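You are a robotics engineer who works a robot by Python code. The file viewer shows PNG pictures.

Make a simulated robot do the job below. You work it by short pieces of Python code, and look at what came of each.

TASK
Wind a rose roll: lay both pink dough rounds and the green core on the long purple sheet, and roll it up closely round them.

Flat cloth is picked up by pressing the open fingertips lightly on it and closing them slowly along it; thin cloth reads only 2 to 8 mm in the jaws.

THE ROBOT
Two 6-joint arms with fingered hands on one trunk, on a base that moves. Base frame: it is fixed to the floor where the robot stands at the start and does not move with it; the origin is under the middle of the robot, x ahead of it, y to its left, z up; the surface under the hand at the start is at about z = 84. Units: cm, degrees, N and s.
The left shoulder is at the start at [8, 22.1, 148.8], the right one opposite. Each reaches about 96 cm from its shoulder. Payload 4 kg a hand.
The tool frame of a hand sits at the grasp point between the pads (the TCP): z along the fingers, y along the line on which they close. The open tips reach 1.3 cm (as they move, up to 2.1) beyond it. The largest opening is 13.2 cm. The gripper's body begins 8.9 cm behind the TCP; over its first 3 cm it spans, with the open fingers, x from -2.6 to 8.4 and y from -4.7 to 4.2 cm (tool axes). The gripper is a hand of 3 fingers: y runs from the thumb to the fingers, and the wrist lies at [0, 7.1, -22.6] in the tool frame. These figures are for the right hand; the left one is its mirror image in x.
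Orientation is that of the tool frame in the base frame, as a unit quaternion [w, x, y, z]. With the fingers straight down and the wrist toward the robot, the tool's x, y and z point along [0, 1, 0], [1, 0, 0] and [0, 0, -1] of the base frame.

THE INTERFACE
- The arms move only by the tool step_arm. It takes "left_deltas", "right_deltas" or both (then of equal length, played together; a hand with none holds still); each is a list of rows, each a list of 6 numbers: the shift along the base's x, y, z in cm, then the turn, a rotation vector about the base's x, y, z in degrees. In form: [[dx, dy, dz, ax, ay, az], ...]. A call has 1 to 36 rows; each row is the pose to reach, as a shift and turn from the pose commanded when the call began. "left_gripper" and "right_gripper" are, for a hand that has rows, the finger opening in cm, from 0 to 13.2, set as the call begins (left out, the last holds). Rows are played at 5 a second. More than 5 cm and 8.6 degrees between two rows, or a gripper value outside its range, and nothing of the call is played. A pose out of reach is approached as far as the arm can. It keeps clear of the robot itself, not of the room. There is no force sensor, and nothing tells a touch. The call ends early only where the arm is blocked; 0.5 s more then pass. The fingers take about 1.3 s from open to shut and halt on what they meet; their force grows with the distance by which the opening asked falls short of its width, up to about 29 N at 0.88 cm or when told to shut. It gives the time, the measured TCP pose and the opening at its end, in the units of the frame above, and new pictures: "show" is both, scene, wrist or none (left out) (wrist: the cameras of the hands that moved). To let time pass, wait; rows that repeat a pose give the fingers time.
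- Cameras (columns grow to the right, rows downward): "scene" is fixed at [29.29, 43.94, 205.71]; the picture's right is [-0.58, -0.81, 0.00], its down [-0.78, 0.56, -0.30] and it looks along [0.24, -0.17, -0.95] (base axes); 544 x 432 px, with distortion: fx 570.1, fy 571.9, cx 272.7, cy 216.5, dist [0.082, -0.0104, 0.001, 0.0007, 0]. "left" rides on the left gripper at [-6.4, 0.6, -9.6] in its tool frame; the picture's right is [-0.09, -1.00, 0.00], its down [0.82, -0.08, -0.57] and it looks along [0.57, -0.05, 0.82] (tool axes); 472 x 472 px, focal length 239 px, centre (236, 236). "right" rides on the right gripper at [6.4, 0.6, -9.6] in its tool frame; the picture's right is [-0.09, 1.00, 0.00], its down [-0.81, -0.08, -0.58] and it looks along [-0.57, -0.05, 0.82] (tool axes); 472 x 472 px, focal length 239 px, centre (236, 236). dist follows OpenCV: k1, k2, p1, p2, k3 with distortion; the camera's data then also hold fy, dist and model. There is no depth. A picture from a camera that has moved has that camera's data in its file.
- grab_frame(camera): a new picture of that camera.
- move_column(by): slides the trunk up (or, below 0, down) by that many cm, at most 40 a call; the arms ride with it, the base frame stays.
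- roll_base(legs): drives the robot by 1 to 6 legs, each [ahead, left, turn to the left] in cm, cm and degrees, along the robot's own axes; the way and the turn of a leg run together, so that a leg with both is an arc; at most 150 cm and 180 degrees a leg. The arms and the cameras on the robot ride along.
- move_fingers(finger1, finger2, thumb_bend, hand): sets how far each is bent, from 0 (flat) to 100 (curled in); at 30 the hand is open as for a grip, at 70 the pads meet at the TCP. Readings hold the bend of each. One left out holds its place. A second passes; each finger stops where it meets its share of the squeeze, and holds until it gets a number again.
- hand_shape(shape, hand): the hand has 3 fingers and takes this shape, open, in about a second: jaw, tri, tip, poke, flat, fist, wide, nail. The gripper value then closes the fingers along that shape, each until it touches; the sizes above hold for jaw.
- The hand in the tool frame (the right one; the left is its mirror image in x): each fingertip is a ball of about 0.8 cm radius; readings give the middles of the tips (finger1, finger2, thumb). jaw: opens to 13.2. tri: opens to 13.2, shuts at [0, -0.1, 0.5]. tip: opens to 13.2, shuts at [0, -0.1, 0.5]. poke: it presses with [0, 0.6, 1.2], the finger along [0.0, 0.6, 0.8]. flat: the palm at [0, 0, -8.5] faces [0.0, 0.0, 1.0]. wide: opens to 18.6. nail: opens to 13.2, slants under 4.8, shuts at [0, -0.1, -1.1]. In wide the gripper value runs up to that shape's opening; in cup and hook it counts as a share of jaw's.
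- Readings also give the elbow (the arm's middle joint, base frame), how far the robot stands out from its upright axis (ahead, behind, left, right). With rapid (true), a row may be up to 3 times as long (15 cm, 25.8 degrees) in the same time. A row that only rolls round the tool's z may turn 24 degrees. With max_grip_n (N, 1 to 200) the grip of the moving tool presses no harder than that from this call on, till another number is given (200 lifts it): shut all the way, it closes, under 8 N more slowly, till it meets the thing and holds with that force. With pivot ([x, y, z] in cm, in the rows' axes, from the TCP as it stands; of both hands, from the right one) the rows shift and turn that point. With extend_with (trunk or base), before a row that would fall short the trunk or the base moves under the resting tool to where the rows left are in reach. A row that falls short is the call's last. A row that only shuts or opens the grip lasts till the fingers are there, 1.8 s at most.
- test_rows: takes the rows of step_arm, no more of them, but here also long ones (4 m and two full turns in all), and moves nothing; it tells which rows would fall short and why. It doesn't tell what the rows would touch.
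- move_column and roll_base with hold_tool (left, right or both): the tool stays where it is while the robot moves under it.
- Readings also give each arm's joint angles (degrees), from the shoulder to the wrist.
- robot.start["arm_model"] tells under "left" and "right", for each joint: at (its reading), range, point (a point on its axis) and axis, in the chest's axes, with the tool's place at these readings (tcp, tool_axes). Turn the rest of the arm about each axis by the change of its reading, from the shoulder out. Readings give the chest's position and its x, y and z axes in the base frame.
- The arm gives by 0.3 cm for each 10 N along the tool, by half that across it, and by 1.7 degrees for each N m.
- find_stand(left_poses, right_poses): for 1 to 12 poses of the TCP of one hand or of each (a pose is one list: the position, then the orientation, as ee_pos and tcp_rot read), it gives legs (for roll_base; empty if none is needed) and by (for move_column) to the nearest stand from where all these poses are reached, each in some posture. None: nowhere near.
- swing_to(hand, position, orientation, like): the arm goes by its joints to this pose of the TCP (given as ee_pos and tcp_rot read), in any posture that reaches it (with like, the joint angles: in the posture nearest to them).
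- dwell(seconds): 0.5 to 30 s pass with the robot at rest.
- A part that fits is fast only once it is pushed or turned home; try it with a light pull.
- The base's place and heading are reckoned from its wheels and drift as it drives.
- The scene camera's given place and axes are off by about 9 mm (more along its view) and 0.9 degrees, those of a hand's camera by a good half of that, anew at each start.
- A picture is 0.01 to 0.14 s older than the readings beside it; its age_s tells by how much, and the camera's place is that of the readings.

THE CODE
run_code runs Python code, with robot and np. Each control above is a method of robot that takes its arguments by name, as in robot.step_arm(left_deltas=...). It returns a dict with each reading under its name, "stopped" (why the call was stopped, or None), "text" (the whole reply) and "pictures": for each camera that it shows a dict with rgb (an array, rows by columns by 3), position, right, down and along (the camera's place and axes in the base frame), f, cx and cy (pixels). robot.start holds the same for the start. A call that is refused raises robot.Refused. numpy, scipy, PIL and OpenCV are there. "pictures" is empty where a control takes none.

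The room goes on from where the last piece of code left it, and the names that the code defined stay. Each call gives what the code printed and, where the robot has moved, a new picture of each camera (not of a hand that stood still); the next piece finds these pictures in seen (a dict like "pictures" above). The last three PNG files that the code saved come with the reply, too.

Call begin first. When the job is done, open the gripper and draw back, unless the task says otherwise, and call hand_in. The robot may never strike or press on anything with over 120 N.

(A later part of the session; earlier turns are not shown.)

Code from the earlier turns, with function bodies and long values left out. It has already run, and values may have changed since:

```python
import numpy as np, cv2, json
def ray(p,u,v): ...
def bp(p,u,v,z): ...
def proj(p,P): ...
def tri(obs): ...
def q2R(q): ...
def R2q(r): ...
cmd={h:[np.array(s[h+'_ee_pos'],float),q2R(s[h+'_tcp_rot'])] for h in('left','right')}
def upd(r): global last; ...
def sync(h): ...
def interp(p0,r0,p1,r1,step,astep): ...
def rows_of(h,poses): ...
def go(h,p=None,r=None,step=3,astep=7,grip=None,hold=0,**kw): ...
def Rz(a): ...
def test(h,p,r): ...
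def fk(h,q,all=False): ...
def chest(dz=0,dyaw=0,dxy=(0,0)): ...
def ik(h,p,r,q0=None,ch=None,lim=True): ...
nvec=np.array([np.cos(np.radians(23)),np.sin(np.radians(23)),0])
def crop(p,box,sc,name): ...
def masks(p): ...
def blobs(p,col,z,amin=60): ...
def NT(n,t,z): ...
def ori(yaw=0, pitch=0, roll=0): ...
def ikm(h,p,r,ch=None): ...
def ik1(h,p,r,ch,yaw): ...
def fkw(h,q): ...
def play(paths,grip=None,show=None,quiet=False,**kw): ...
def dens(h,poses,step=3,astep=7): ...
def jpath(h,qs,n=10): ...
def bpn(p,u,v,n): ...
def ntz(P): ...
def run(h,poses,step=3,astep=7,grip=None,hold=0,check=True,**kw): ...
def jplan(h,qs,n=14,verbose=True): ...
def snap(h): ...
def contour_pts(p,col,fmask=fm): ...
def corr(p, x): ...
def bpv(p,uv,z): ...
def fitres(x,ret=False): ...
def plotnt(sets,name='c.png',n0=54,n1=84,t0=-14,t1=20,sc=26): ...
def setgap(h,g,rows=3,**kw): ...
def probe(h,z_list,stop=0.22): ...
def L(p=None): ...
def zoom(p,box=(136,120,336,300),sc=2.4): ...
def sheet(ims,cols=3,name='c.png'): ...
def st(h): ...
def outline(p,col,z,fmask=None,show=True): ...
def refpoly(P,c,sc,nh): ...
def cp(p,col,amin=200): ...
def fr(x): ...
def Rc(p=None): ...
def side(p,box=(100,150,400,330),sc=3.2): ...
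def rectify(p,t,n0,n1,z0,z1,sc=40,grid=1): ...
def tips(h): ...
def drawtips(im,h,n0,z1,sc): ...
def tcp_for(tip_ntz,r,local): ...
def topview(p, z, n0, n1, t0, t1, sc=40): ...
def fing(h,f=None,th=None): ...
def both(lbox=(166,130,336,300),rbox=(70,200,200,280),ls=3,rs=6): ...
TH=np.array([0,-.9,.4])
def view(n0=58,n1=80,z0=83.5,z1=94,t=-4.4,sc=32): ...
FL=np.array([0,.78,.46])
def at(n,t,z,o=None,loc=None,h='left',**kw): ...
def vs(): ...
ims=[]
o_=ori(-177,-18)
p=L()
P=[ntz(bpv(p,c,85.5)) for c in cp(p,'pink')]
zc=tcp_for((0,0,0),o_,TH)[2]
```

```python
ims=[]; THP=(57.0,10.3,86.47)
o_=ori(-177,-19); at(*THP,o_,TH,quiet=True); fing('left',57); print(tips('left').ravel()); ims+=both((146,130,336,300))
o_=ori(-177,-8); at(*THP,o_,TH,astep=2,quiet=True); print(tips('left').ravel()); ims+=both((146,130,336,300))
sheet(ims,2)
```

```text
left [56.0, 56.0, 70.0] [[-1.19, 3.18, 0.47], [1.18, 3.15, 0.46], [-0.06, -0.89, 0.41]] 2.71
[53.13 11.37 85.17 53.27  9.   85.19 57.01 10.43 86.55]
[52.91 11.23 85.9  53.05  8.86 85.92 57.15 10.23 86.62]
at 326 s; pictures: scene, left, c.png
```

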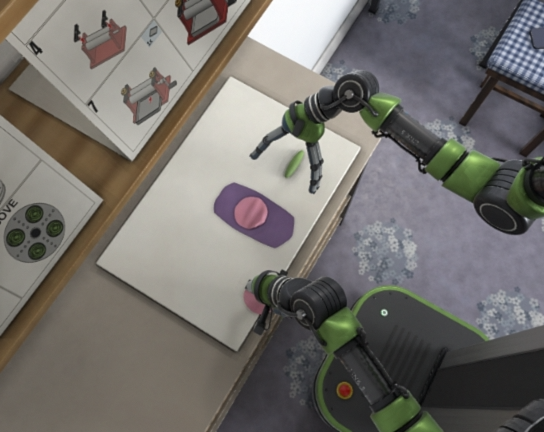

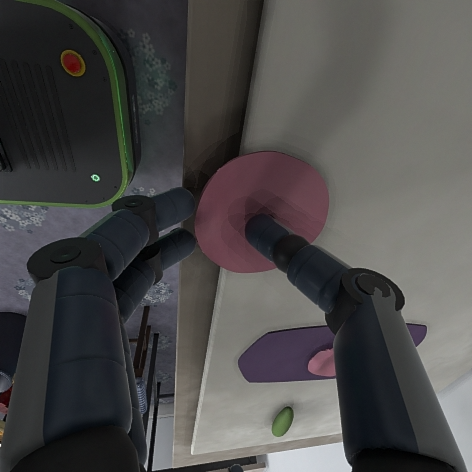

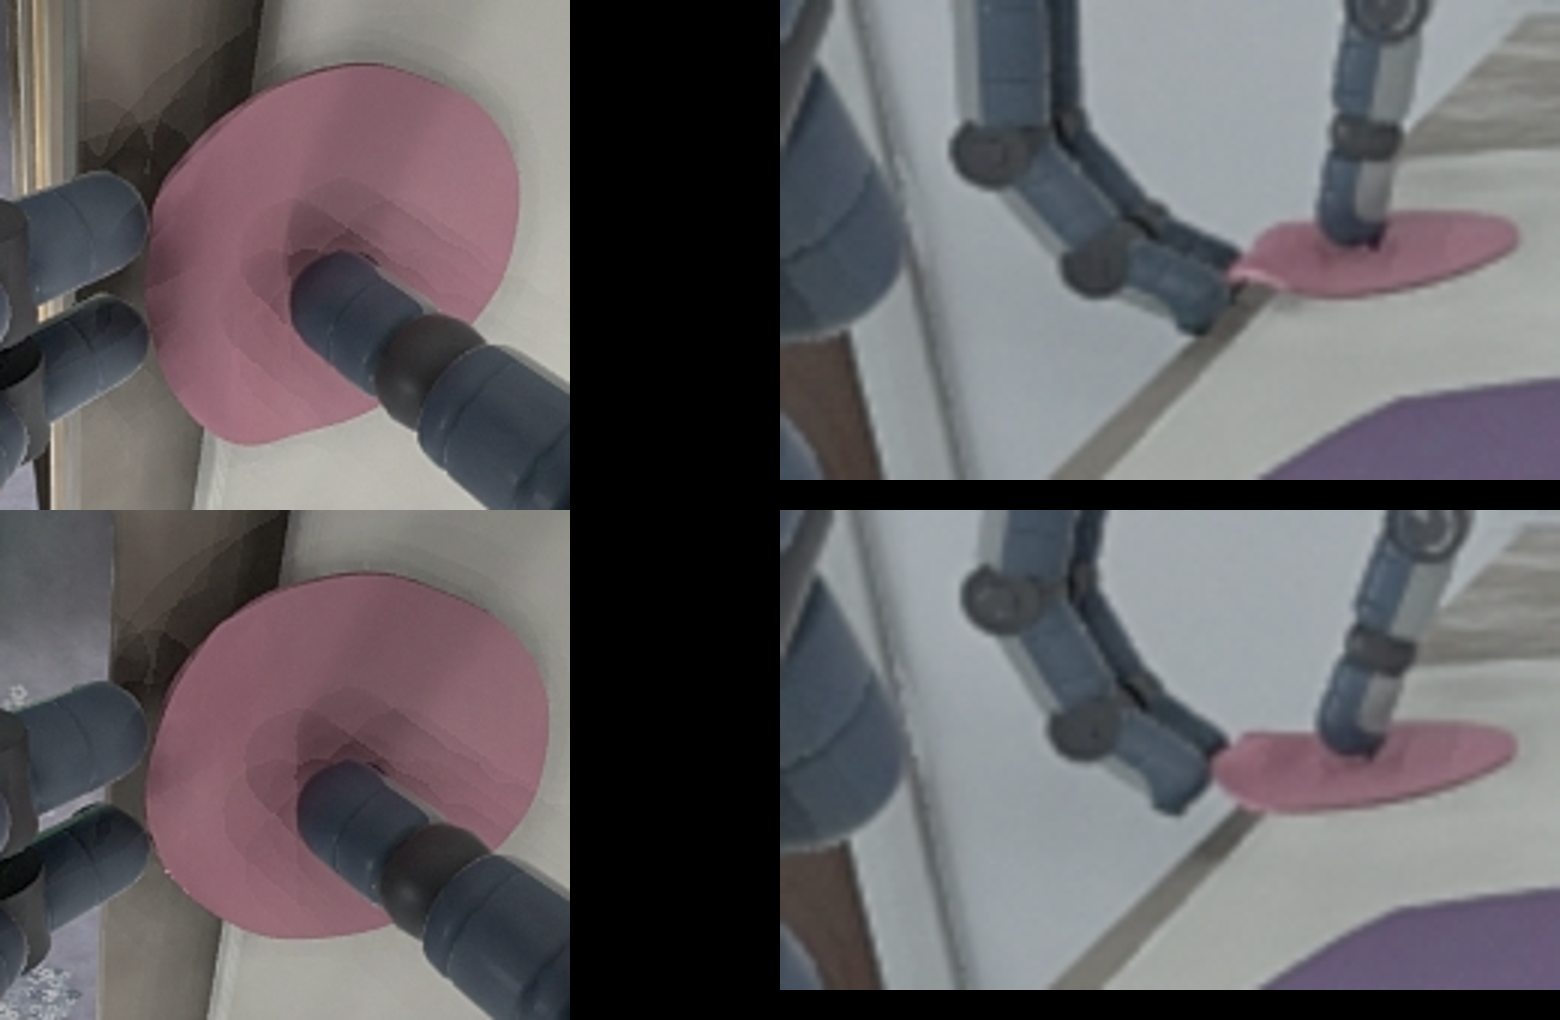

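```python
ims=[]
fing('left',58.5); print(tips('left').ravel()); ims+=both((146,130,336,300))
o_=ori(-177,4); at(57.0,10.3,86.5,o_,TH,astep=2,quiet=True); fing('left',60.5); print(tips('left').ravel()); ims+=both((146,130,336,300))
sheet(ims,2)
```

```text
left [58.0, 58.0, 70.0] [[-1.22, 2.75, 0.47], [1.16, 2.78, 0.52], [0.01, -1.07, 0.34]] 2.46
[53.34 11.28 85.96 53.44  8.9  85.91 57.17 10.24 86.62]
left [60.0, 60.0, 70.0] [[-1.26, 2.44, 0.44], [1.17, 2.48, 0.54], [0.01, -1.07, 0.34]] 2.16
[53.72 11.56 86.74 53.79  9.13 86.64 57.29 10.46 86.6 ]
at 330 s; pictures: scene, left, c.png
```

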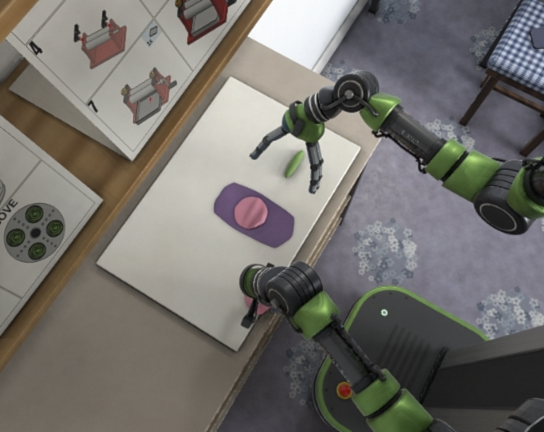

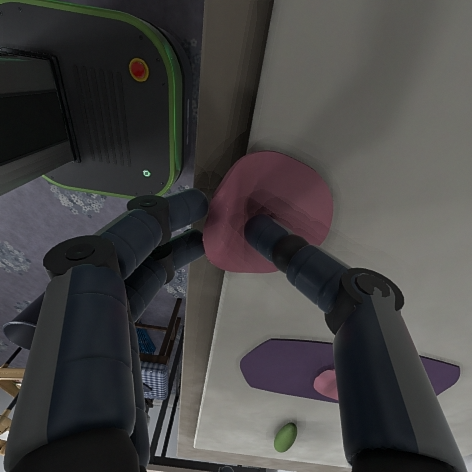

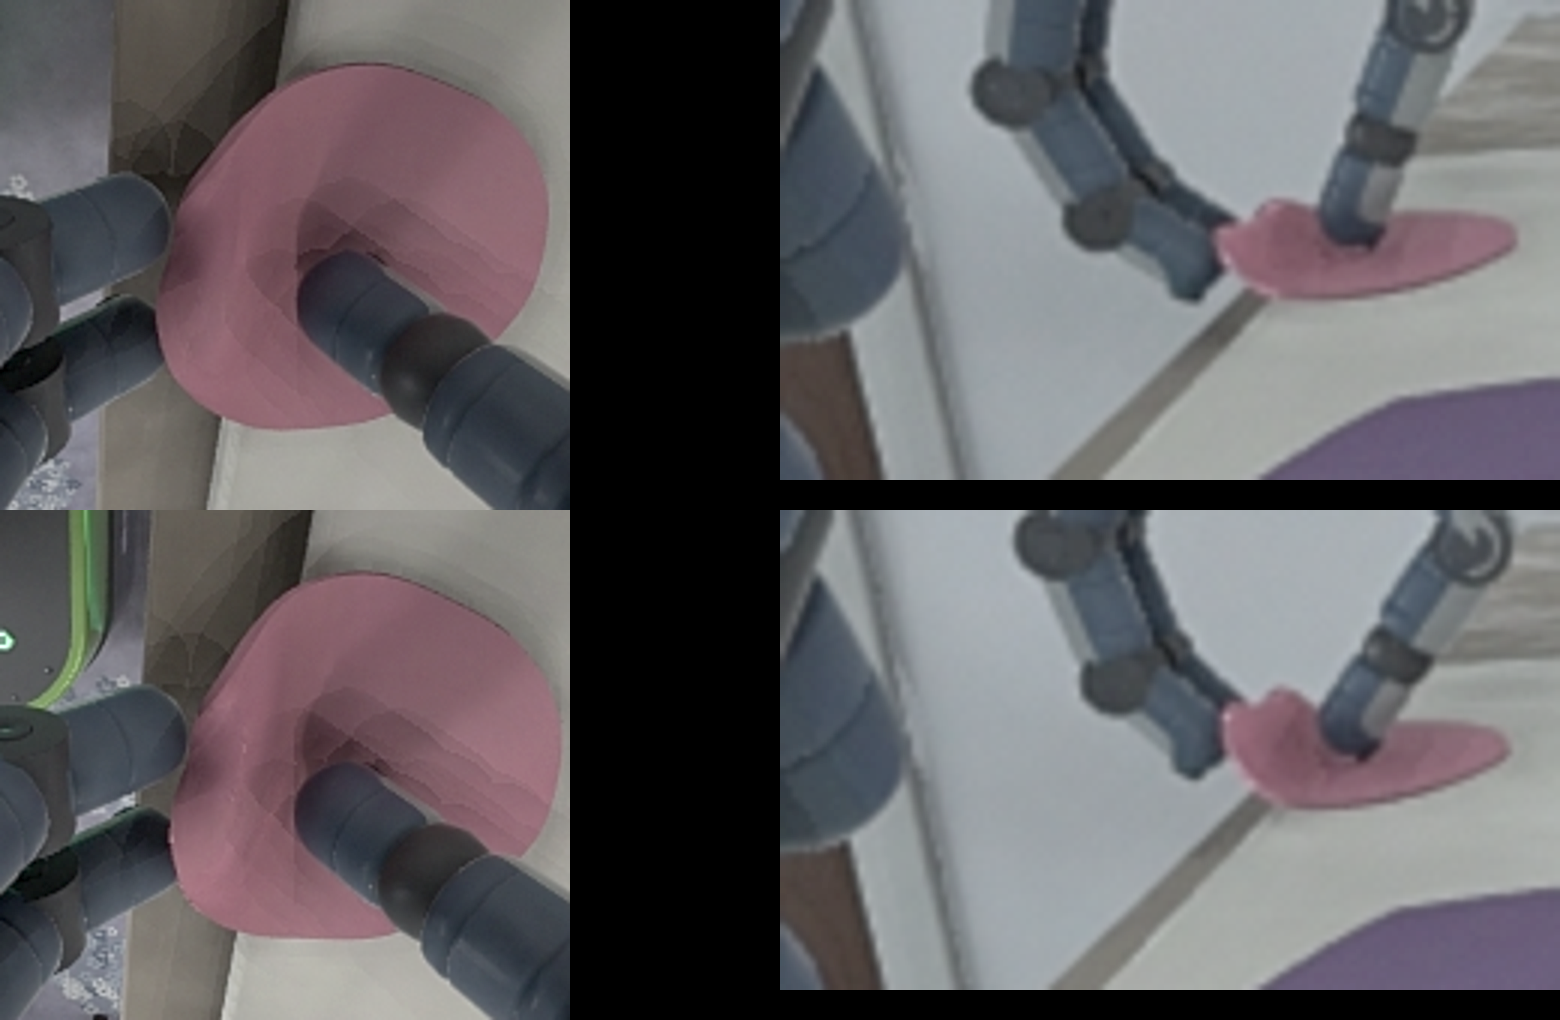

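```python
def f12(f1=None,f2=None,th=None,h='left'):
    a={k:float(v) for k,v in dict(finger1=f1,finger2=f2,thumb_bend=th).items() if v is not None}
    r=upd(robot.move_fingers(hand=h,**a)); print(r[h+'_bend'],tips(h).ravel()); return r
ims=[]
f12(54,None); f12(None,63); ims+=both((146,130,336,300))
f12(63,None); ims+=both((146,130,336,300))
sheet(ims,2)
```

```text
[54.0, 60.0, 70.0] [52.78 11.45 86.66 53.79  9.13 86.64 57.29 10.46 86.6 ]
[54.0, 63.0, 70.0] [52.78 11.45 86.66 54.3   9.13 86.66 57.29 10.46 86.6 ]
[63.0, 63.0, 70.0] [54.11 11.55 86.71 54.3   9.13 86.66 57.29 10.46 86.6 ]
at 333 s; pictures: scene, left, c.png
```

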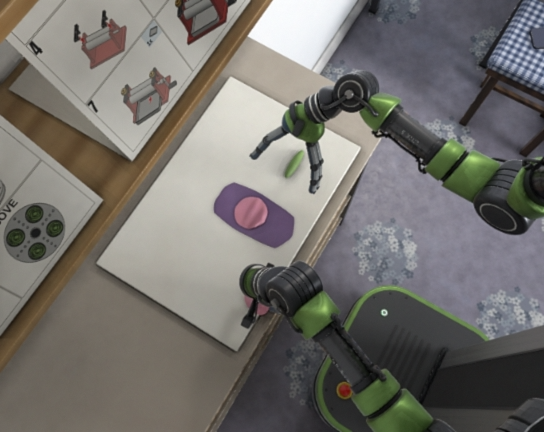

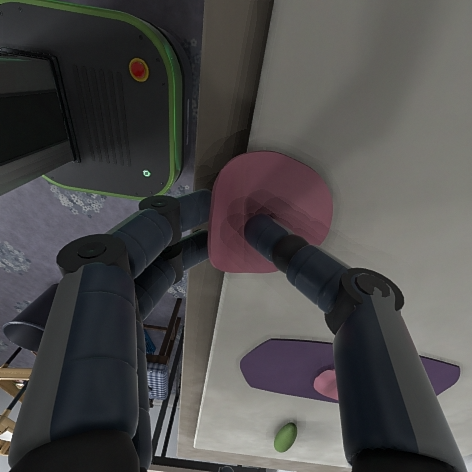

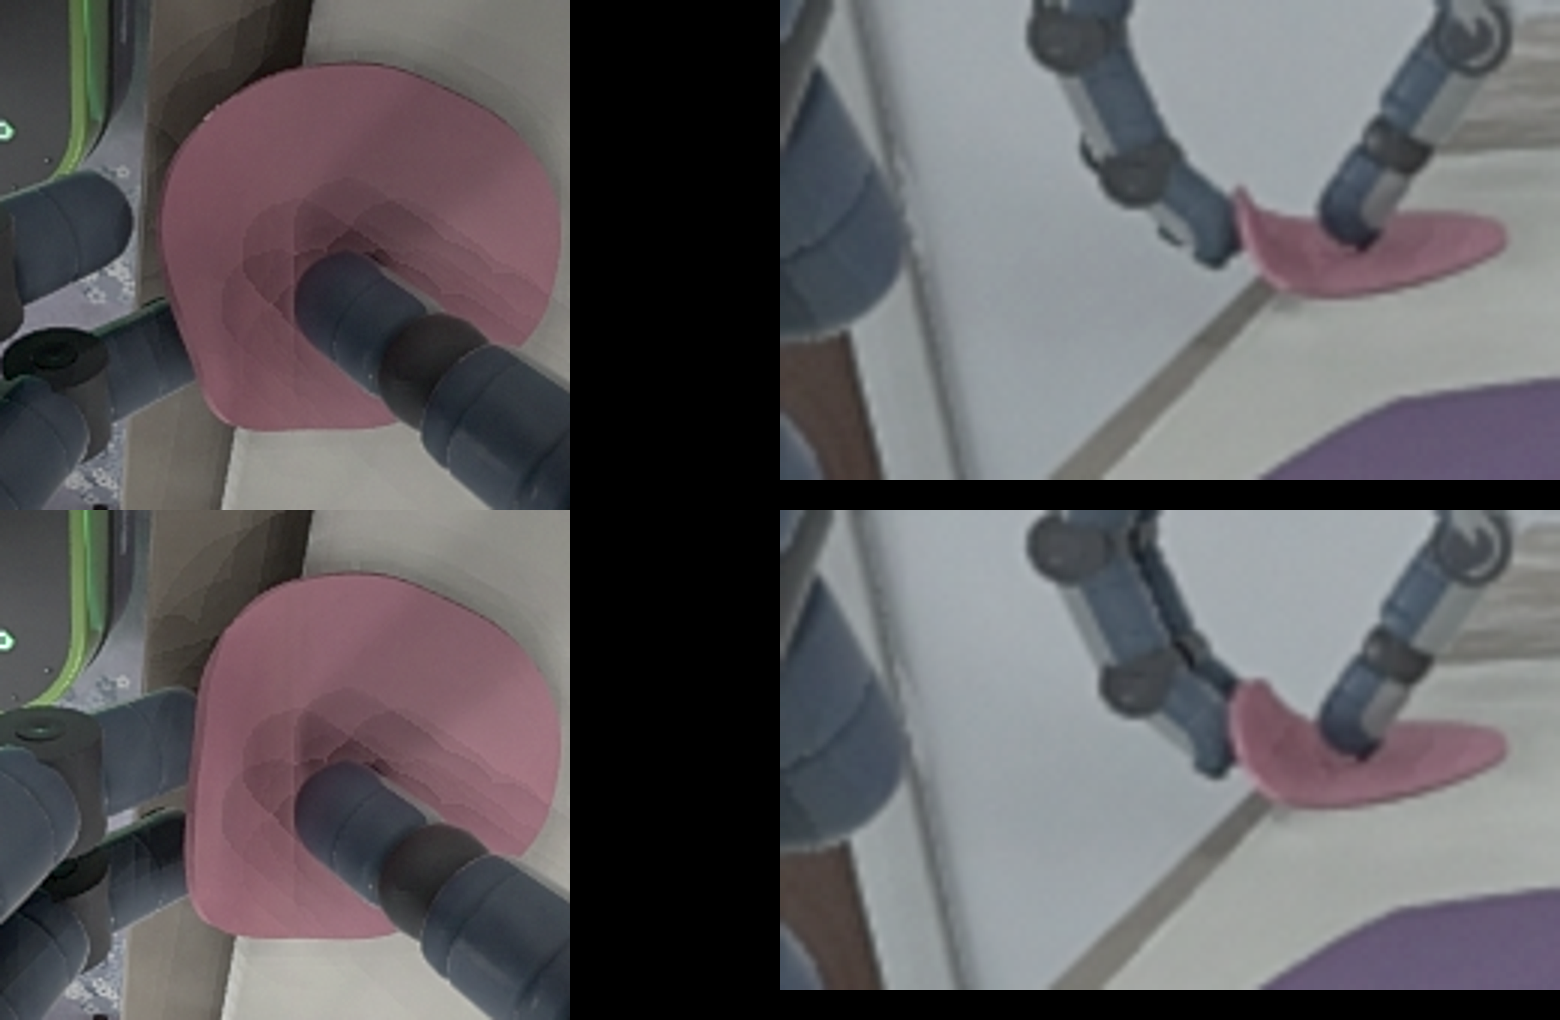

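```python
ims=[]
o_=ori(-177,-12); at(57.0,10.3,86.8,o_,TH,astep=3,quiet=True)
o_=ori(-177,-30); at(56.5,10.3,86.8,o_,TH,astep=3,hold=1,quiet=True); print(tips('left').ravel())
f12(68,68); f12(71.5,71.5,71); ims+=both((146,130,336,300))
go('left',cmd['left'][0]+[0,0,3],step=0.3,hold=2); ims+=both((146,130,336,300),(70,180,200,260))
sheet(ims,2)
```

```text
[54.09 11.37 85.37 54.3   8.95 85.37 56.64 10.18 86.86]
[68.0, 68.0, 70.0] [54.92 11.4  85.78 55.1   9.05 85.71 56.63 10.2  86.85]
[70.0, 71.0, 70.0] [54.85 11.43 85.88 55.14  8.99 85.86 56.21 10.3  86.61]
left t 340.6 ntz [55.59 10.23 89.67] err [ 0.07  0.01 -0.03] aerr [0.08 0.07 0.17] gap 0.43
at 341 s; pictures: scene, left, c.png
```

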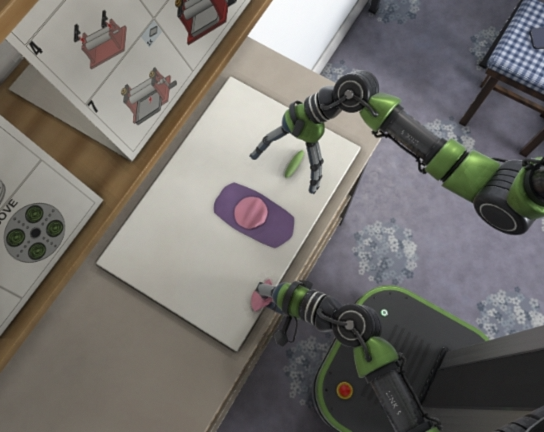

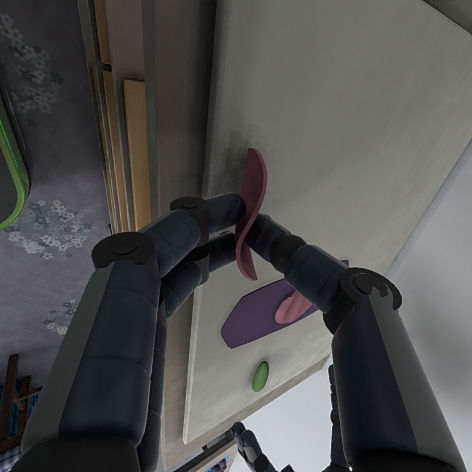

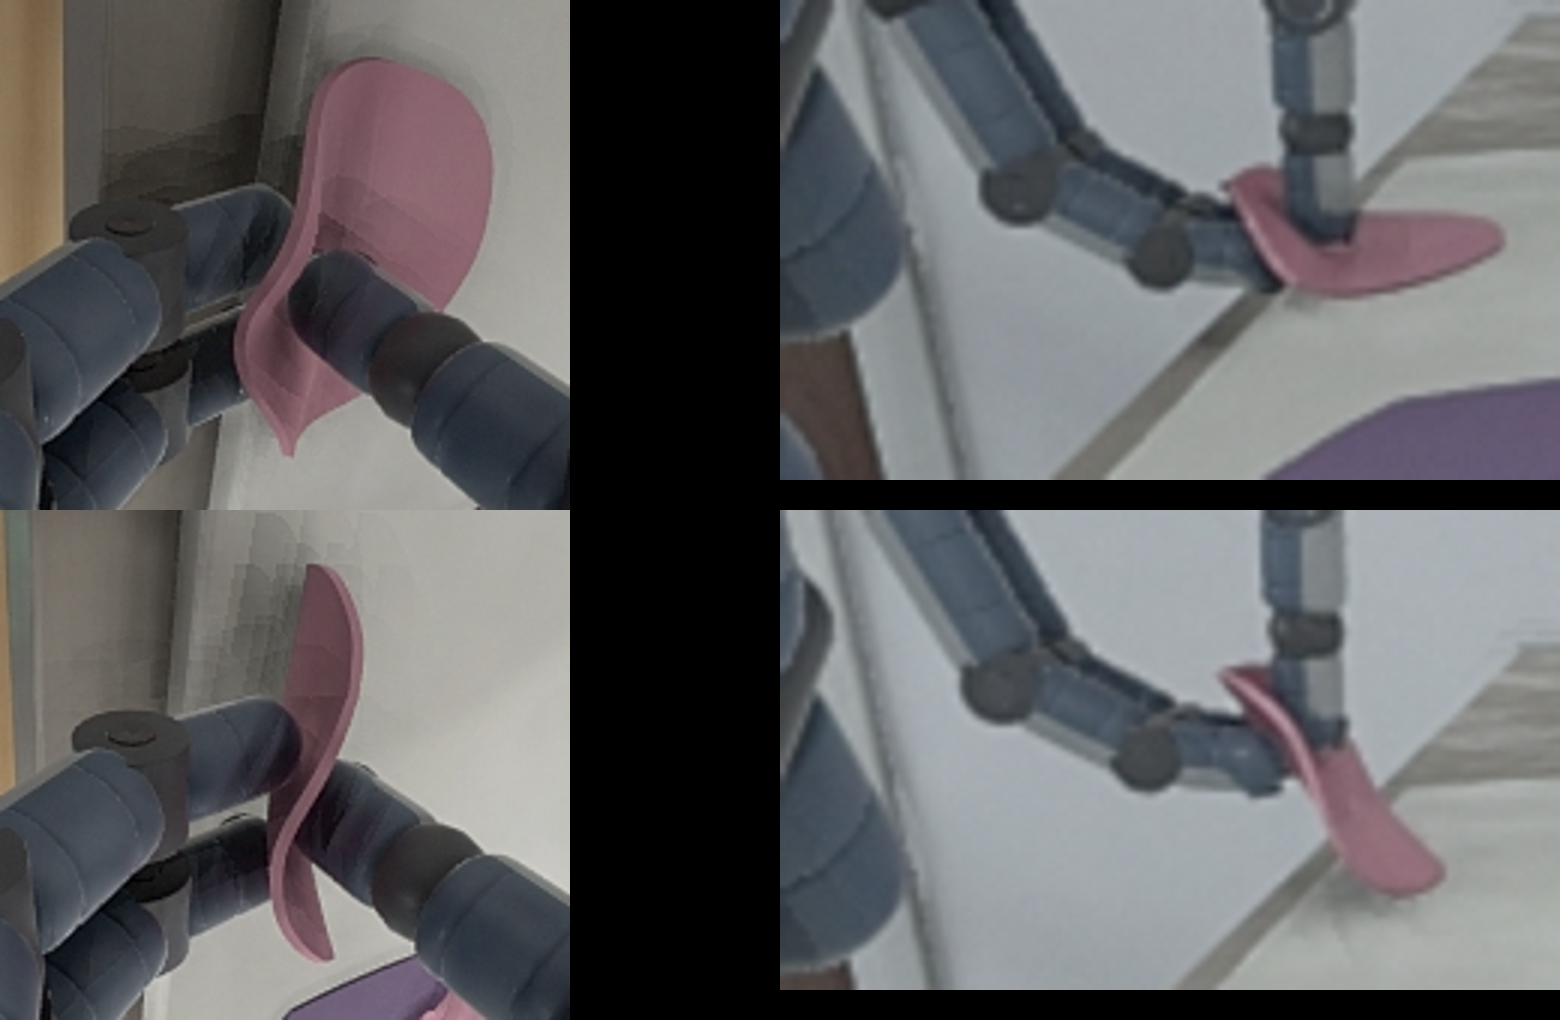

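```python
go('left',cmd['left'][0]+[0,0,2.8],step=0.4,hold=0)
o_=ori(-180,-38)
r=run('left',[(NT(60,5,92.5),ori(-178,-35)),(NT(66.3,-4.6,92.3),o_)],step=1,astep=3,hold=2)
sheet([zoom(L(),(136,100,376,340),2.5),view(56,78,83,95)],2)
```

```text
left t 342.5 ntz [55.52 10.28 92.36] err [-0.01  0.03 -0.14] aerr [0.14 0.16 0.19] gap 0.42
left t 346.9 ntz [66.42 -4.71 92.23] err [ 0.15 -0.05 -0.07] aerr [-0.14  0.32  0.02] gap 0.42
at 347 s; pictures: scene, left, c.png
```

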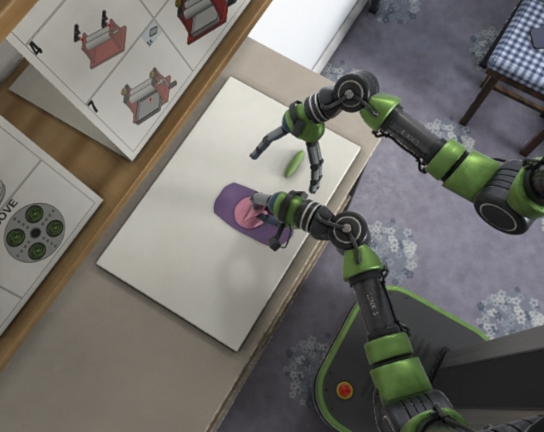

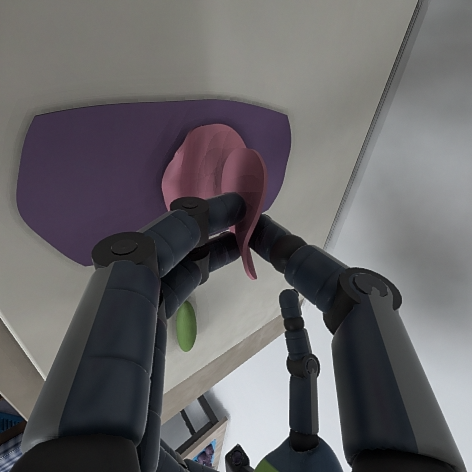

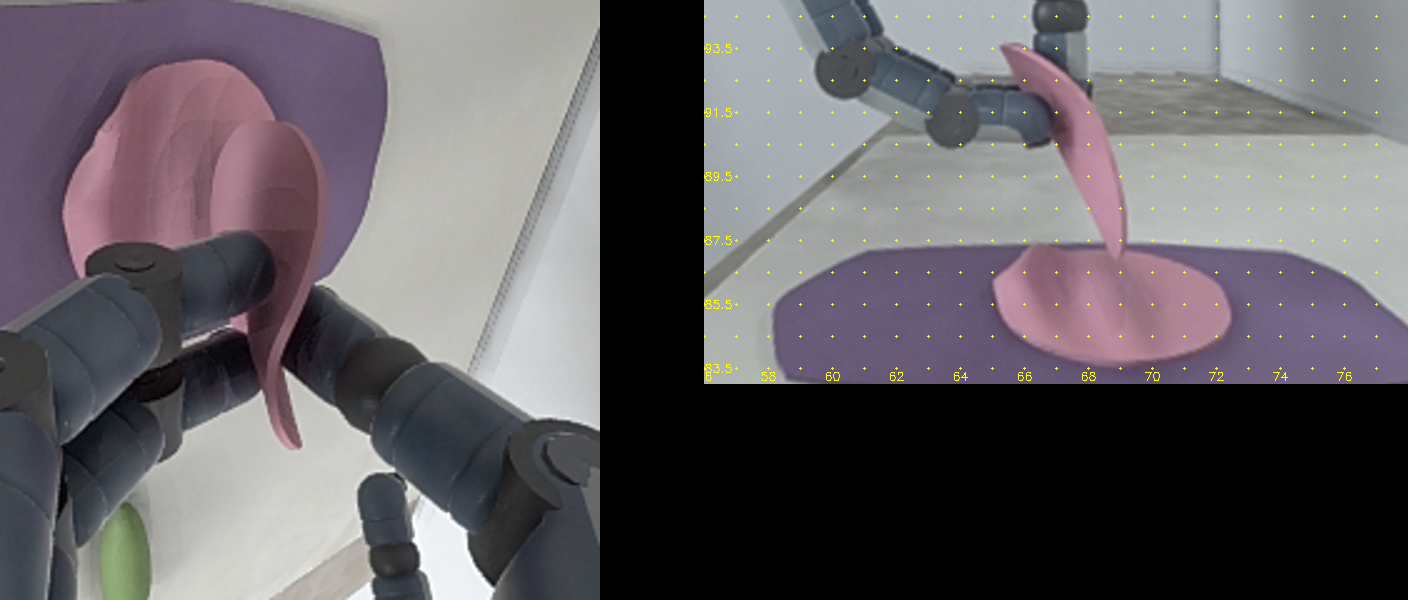

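```python
ims=[]
def vv(): return view(56,76,83,92,sc=34)
go('left',NT(65.1,-4.65,92),step=0.6,hold=1,quiet=True)
for n,z in[(65.0,90.7),(64.0,89.5),(63.1,88.4),(62.4,87.5)]:
    go('left',NT(n,-4.65,z),step=0.3,hold=1,quiet=True); ims.append(vv())
sheet(ims,2)
```

```text
at 354 s; pictures: scene, left, c.png
```

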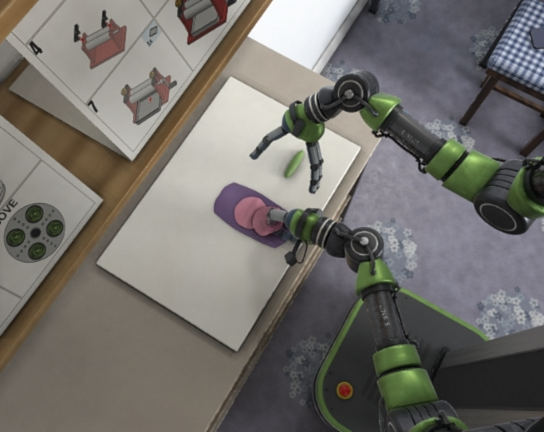

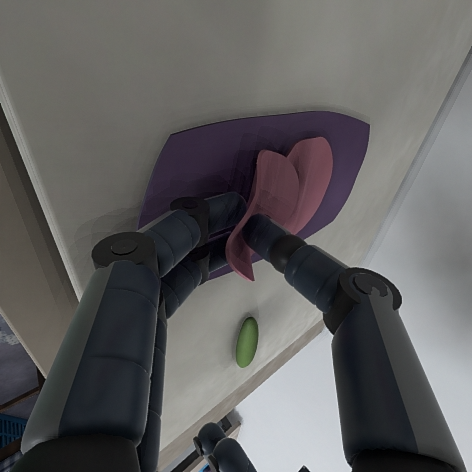

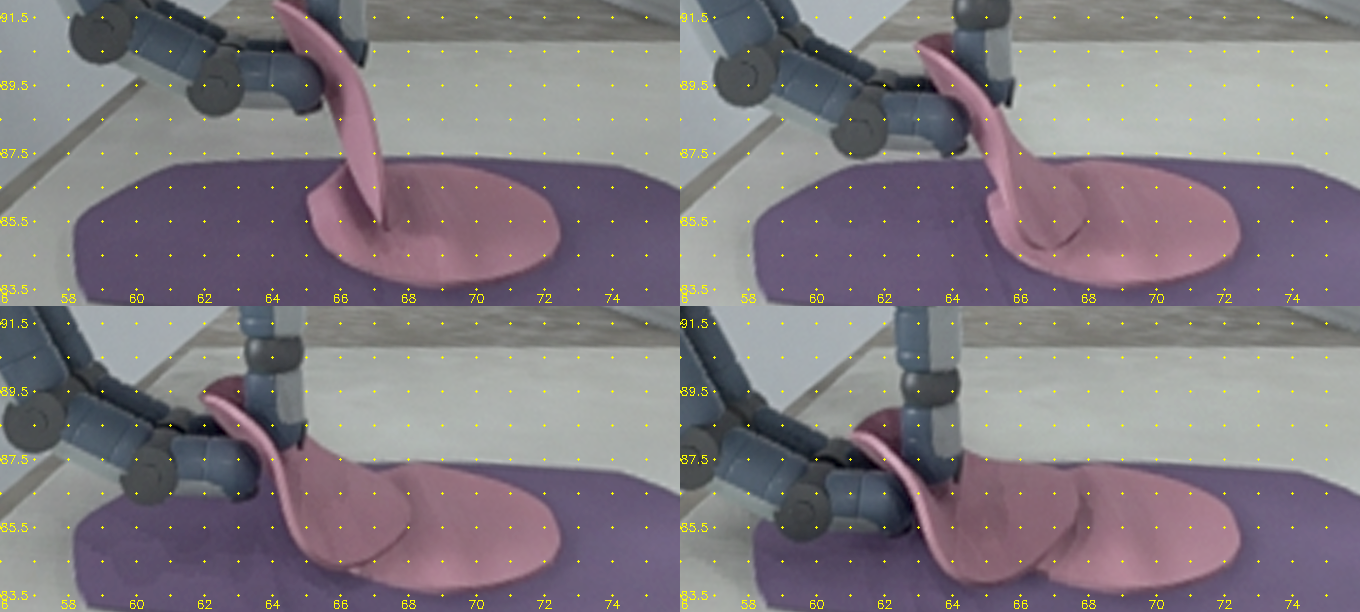

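```python
ims=[]
fing('left',None,62)
go('left',NT(60.8,-4.65,87.5),step=0.3,hold=1,quiet=True); ims.append(vv())
go('left',NT(58.5,-4.65,87.6),step=0.3,hold=1,quiet=True); ims.append(vv())
go('left',NT(58,-4.6,91),step=1,quiet=True)
run('left',[(NT(66,-4,96),ori(-180))],grip=10,hold=2)
p=L(); outline(p,'pink',85.7); outline(p,'purple',85.5)
sheet(ims+[topview(p,85.6,54,80,-11,3,26),vv()],2)
```

```text
left [71.0, 71.0, 62.0] [[-1.23, 0.72, 0.45], [1.25, 0.57, 0.44], [-0.05, -2.18, 0.43]] 1.59
left t 362.4 ntz [66.03 -3.97 96.14] err [0.01 0.03 0.14] aerr [-0.25  0.03  0.1 ] gap 9.96
pink min [60.24 -8.46] max [72.25 -0.86] mid [66.25 -4.66]
purple min [58.22 -9.57] max [77.    0.35] mid [67.61 -4.61]
at 362 s; pictures: scene, left, c.png
```

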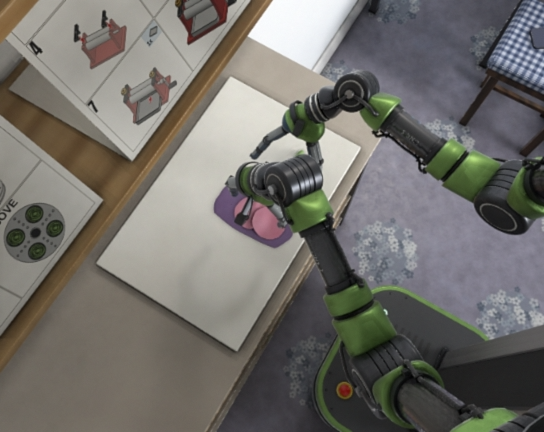

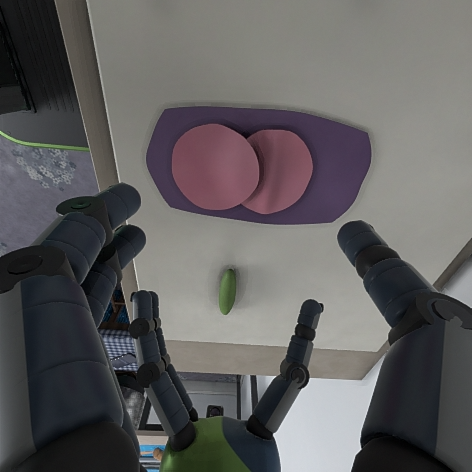

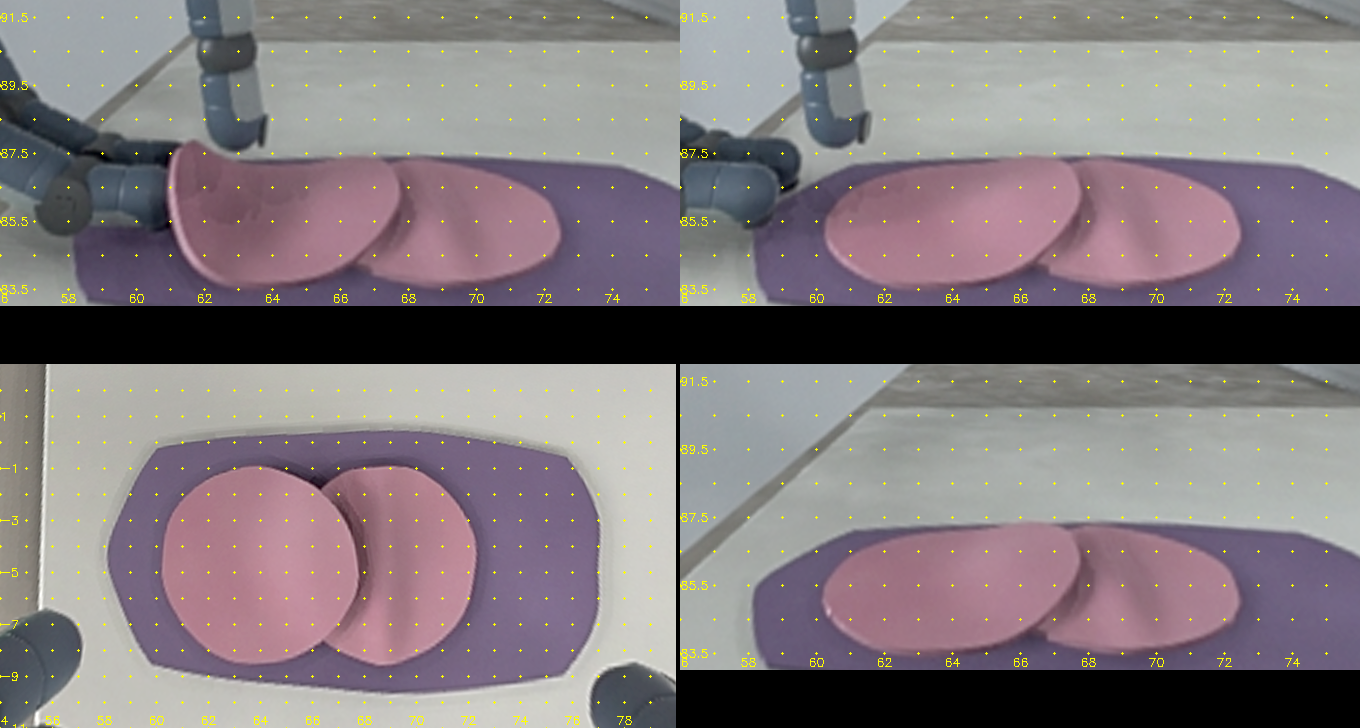

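```python
fing('left',70,45)
o_=ori(-180,-12)
at(75,-4.5,89,o_,quiet=True); at(75,-4.5,87,step=.5,quiet=True)
zc=tcp_for((68,0,0),o_,FL)[2]
probe('left',zc+np.array([86.6,86.45,86.35,86.25]),stop=0.2); print(tips('left').ravel())
ims=[vv()]
go('left',cmd['left'][0]-2*nvec,step=0.25,hold=2); print(tips('left').ravel())
ims.append(vv()); sheet(ims,2)
```

```text
left [69.0, 69.0, 45.0] [[-1.2, 0.92, 0.6], [1.21, 0.87, 0.61], [0.0, -5.14, 0.39]] 4.57
z 87.21 meas 87.16 e -0.05 tipz [0.54 0.54 0.39] tipy [ 0.81  0.79 -5.14] aerr [0.05 0.33 0.05]
z 87.06 meas 87.06 e -0.00 tipz [0.54 0.54 0.39] tipy [ 0.81  0.79 -5.14] aerr [ 0.06  0.33 -0.01]
z 86.96 meas 87.03 e 0.07 tipz [0.54 0.54 0.39] tipy [ 0.81  0.79 -5.14] aerr [ 0.06  0.33 -0.01]
z 86.86 meas 86.96 e 0.10 tipz [0.54 0.55 0.39] tipy [ 0.81  0.75 -5.14] aerr [ 0.06  0.33 -0.01]
[74.97 -3.37 86.27 75.03 -5.7  86.27 80.76 -4.6  87.62]
left t 372.0 ntz [73.86 -4.48 86.95] err [0.17 0.1  0.09] aerr [0.05 0.32 0.15] gap 4.26
[73.42 -3.3  86.45 73.51 -5.66 86.49 78.97 -4.47 87.61]
at 372 s; pictures: scene, left, c.png
```

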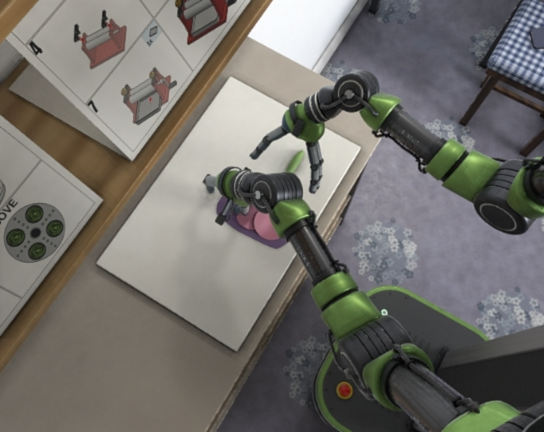

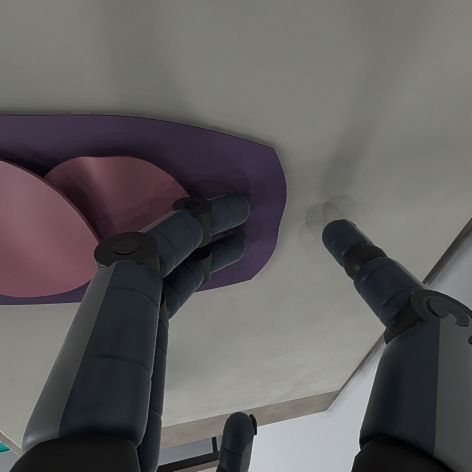

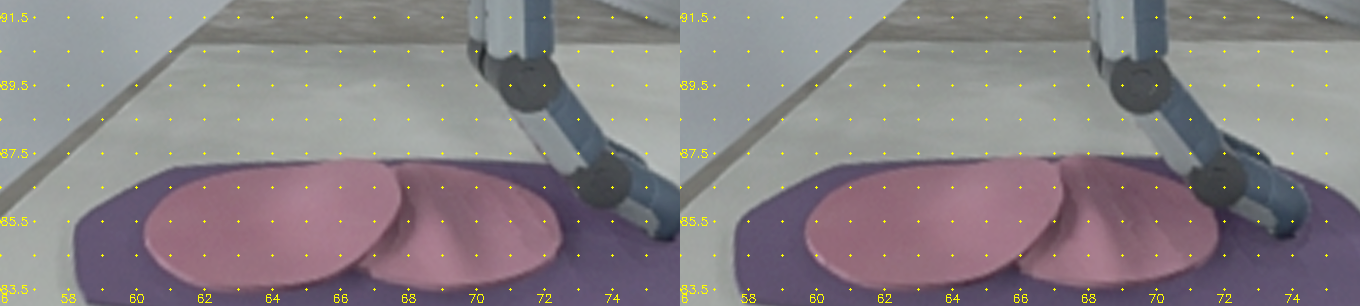

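```python
a=view(62,80,83,90,sc=50)
go('left',cmd['left'][0]+[0,0,2],step=0.5,quiet=True)
run('left',[(NT(66,-4,96),ori(-180))],hold=2)
p=L(); outline(p,'pink',85.7); outline(p,'purple',85.5)
sheet([a,view(62,80,83,90,sc=50),topview(p,85.6,54,80,-11,3,34)],1)
```

```text
left t 374.7 ntz [66.17 -4.08 96.04] err [ 0.18 -0.01  0.04] aerr [ 0.25 -0.03  0.1 ] gap 4.44
pink min [59.95 -8.32] max [71.84 -0.73] mid [65.9  -4.53]
purple min [57.98 -9.39] max [76.45  0.51] mid [67.22 -4.44]
at 375 s; pictures: scene, left, c.png
```

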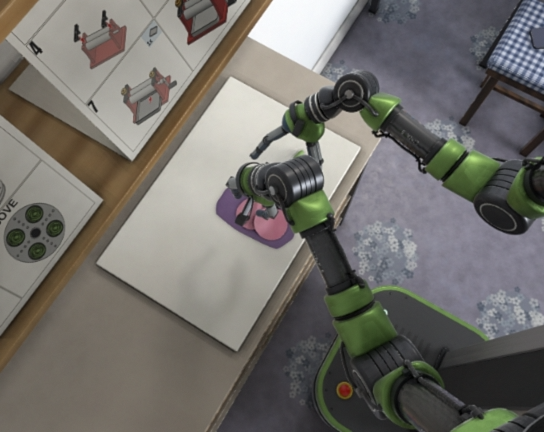

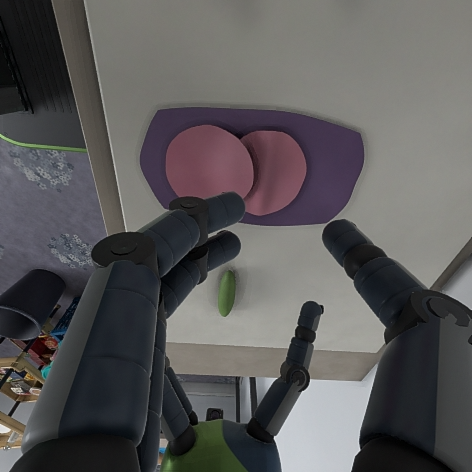

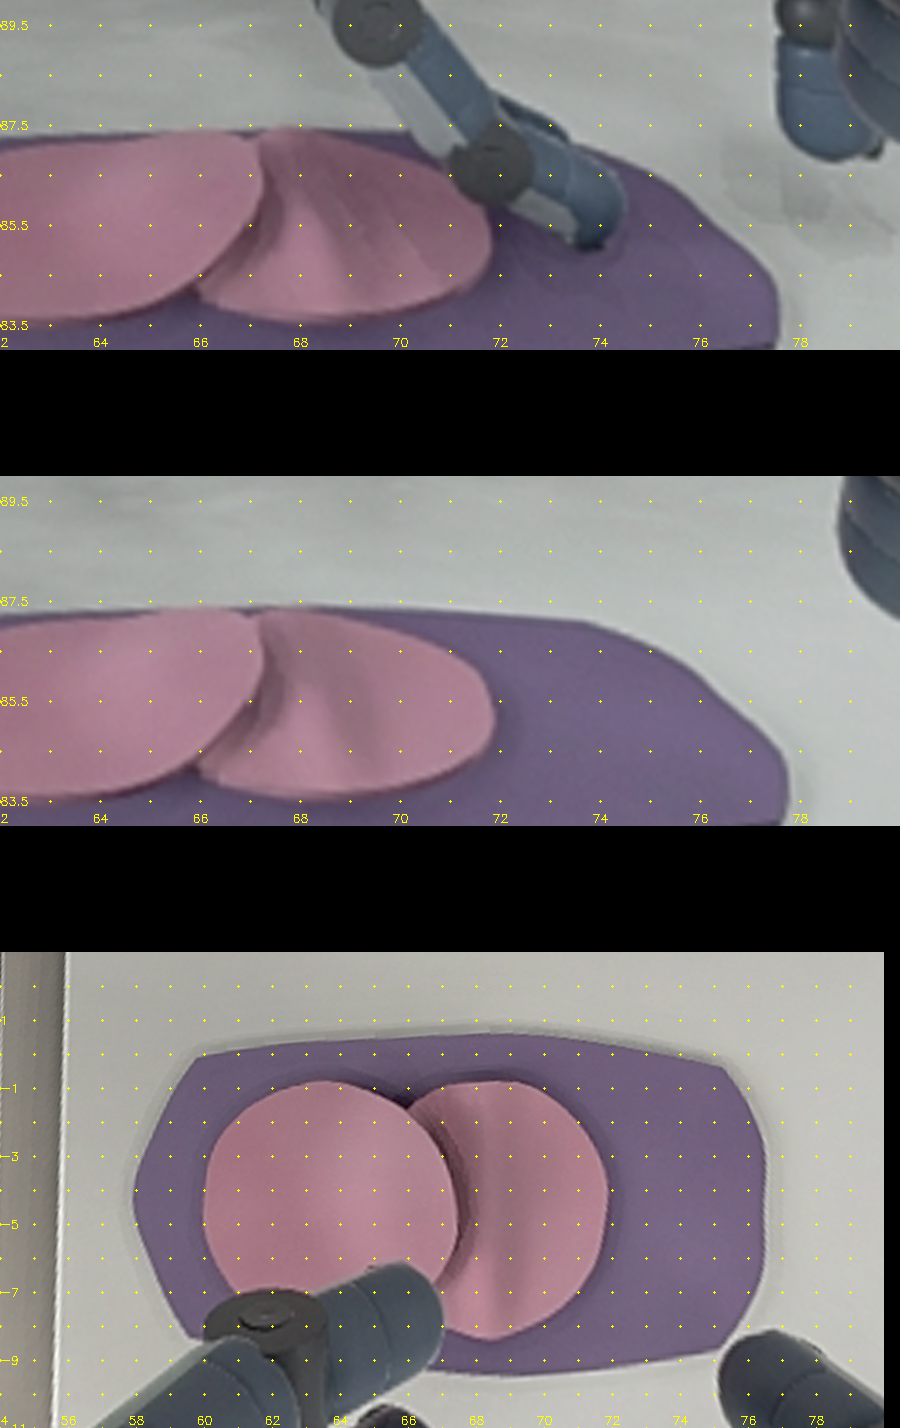

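```python
F3=np.array([0,2.35,.5]); o_=ori(-180,-12)
setgap('left',3,4)
at(59.1,-4.3,89,o_,F3,quiet=True); at(59.1,-4.3,87,None,F3,step=.5,quiet=True)
zc=tcp_for((68,0,0),o_,F3)[2]
probe('left',zc+np.array([86.6,86.45,86.35,86.25,86.15]),stop=0.2); print(tips('left').ravel())
def vv(): return view(51,71,83,92,sc=34)
ims=[vv()]
go('left',cmd['left'][0]-1.5*nvec,step=0.25,hold=2); print(tips('left').ravel())
ims.append(vv()); sheet(ims,2)
```

```text
z 87.58 meas 87.58 e 0.00 tipz [0.47 0.59 0.41] tipy [ 2.23  2.3  -2.45] aerr [ 0.07  0.34 -0.1 ]
z 87.43 meas 87.49 e 0.06 tipz [0.47 0.59 0.41] tipy [ 2.23  2.3  -2.45] aerr [ 0.07  0.34 -0.1 ]
z 87.33 meas 87.46 e 0.13 tipz [0.47 0.55 0.41] tipy [ 2.23  2.27 -2.45] aerr [ 0.07  0.34 -0.1 ]
z 87.23 meas 87.49 e 0.26 tipz [0.57 0.48 0.41] tipy [ 2.19  2.16 -2.45] aerr [ 0.07  0.34 -0.1 ]
[59.27 -3.22 86.49 59.28 -5.56 86.58 63.78 -4.38 87.59]
left t 383.8 ntz [59.96 -4.18 87.32] err [0.11 0.17 0.09] aerr [ 0.07  0.34 -0.1 ] gap 3.03
[57.94 -3.04 86.32 57.94 -5.38 86.41 62.44 -4.21 87.42]
at 384 s; pictures: scene, left, c.png
```

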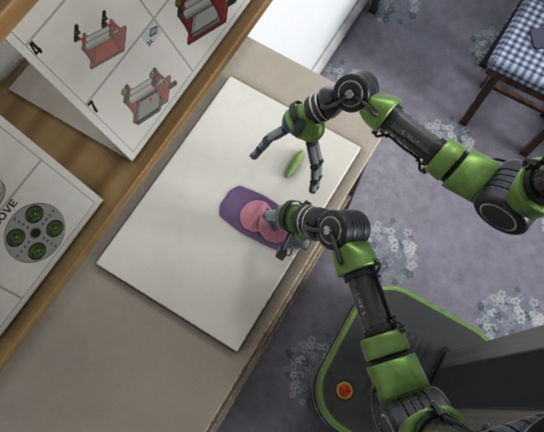

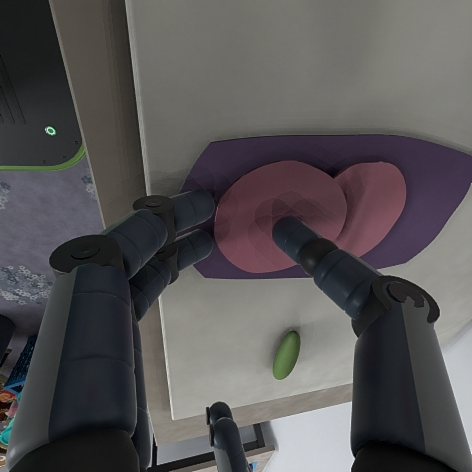

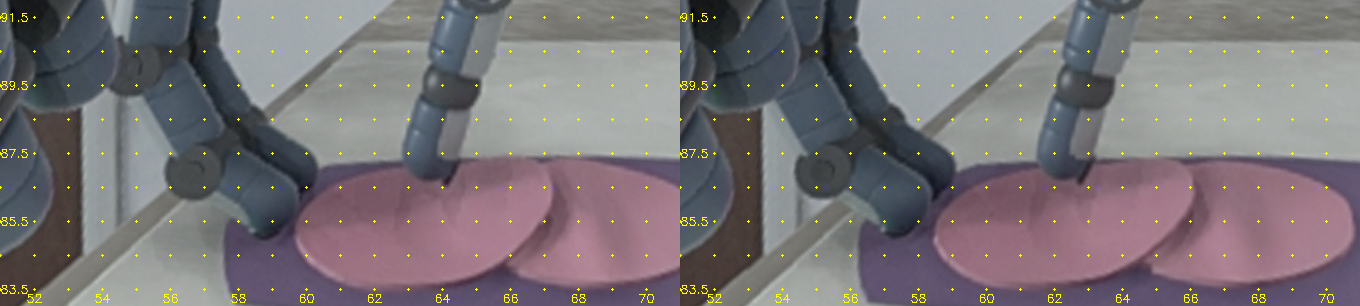

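```python
go('left',cmd['left'][0]-1.8*nvec,step=0.25,hold=2); print(tips('left').ravel())
ims=[vv()]
go('left',cmd['left'][0]+[0,0,1.2],step=0.4,quiet=True)
at(58.8,-4.4,87.5,None,F3,quiet=True)
probe('left',zc+np.array([86.8,86.65,86.55,86.45]),stop=0.2); print(tips('left').ravel())
go('left',cmd['left'][0]-1.1*nvec,step=0.25,hold=2); print(tips('left').ravel())
ims.append(vv())
go('left',cmd['left'][0]+[0,0,2],step=0.5,quiet=True)
run('left',[(NT(61,-6,95),ori(-180))],hold=2,grip=10)
p=L(); outline(p,'pink',85.7); outline(p,'purple',85.5)
sheet(ims+[topview(p,85.6,50,76,-11,3,26),vv()],2)
```

```text
left t 386.1 ntz [58.2  -4.29 87.36] err [0.19 0.09 0.13] aerr [ 0.1   0.18 -0.11] gap 3.06
[56.07 -3.09 86.42 56.03 -5.45 86.35 60.68 -4.32 87.46]
z 87.78 meas 87.89 e 0.11 tipz [0.51 0.55 0.41] tipy [ 2.32  2.32 -2.45] aerr [ 0.07  0.34 -0.1 ]
z 87.63 meas 87.58 e -0.05 tipz [0.51 0.55 0.41] tipy [ 2.32  2.32 -2.45] aerr [ 0.07  0.34 -0.1 ]
z 87.53 meas 87.66 e 0.13 tipz [0.51 0.55 0.41] tipy [ 2.32  2.32 -2.45] aerr [ 0.07  0.34 -0.1 ]
z 87.43 meas 87.61 e 0.18 tipz [0.51 0.55 0.41] tipy [ 2.32  2.32 -2.45] aerr [ 0.07  0.34 -0.1 ]
[58.85 -3.09 86.64 58.85 -5.57 86.6  63.5  -4.41 87.71]
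left t 392.8 ntz [59.95 -4.32 87.52] err [0.02 0.1  0.09] aerr [ 0.07  0.34 -0.1 ] gap 3.04
[57.89 -3.15 86.58 57.94 -5.51 86.59 62.43 -4.34 87.62]
left t 395.6 ntz [61.01 -6.09 95.12] err [ 0.04 -0.08  0.12] aerr [ 0.06 -0.32  0.1 ] gap 10.06
pink min [55.95 -8.34] max [69.04 -0.77] mid [62.49 -4.55]
purple min [54.87 -9.41] max [73.73  0.44] mid [64.3  -4.49]
at 396 s; pictures: scene, left, c.png
```

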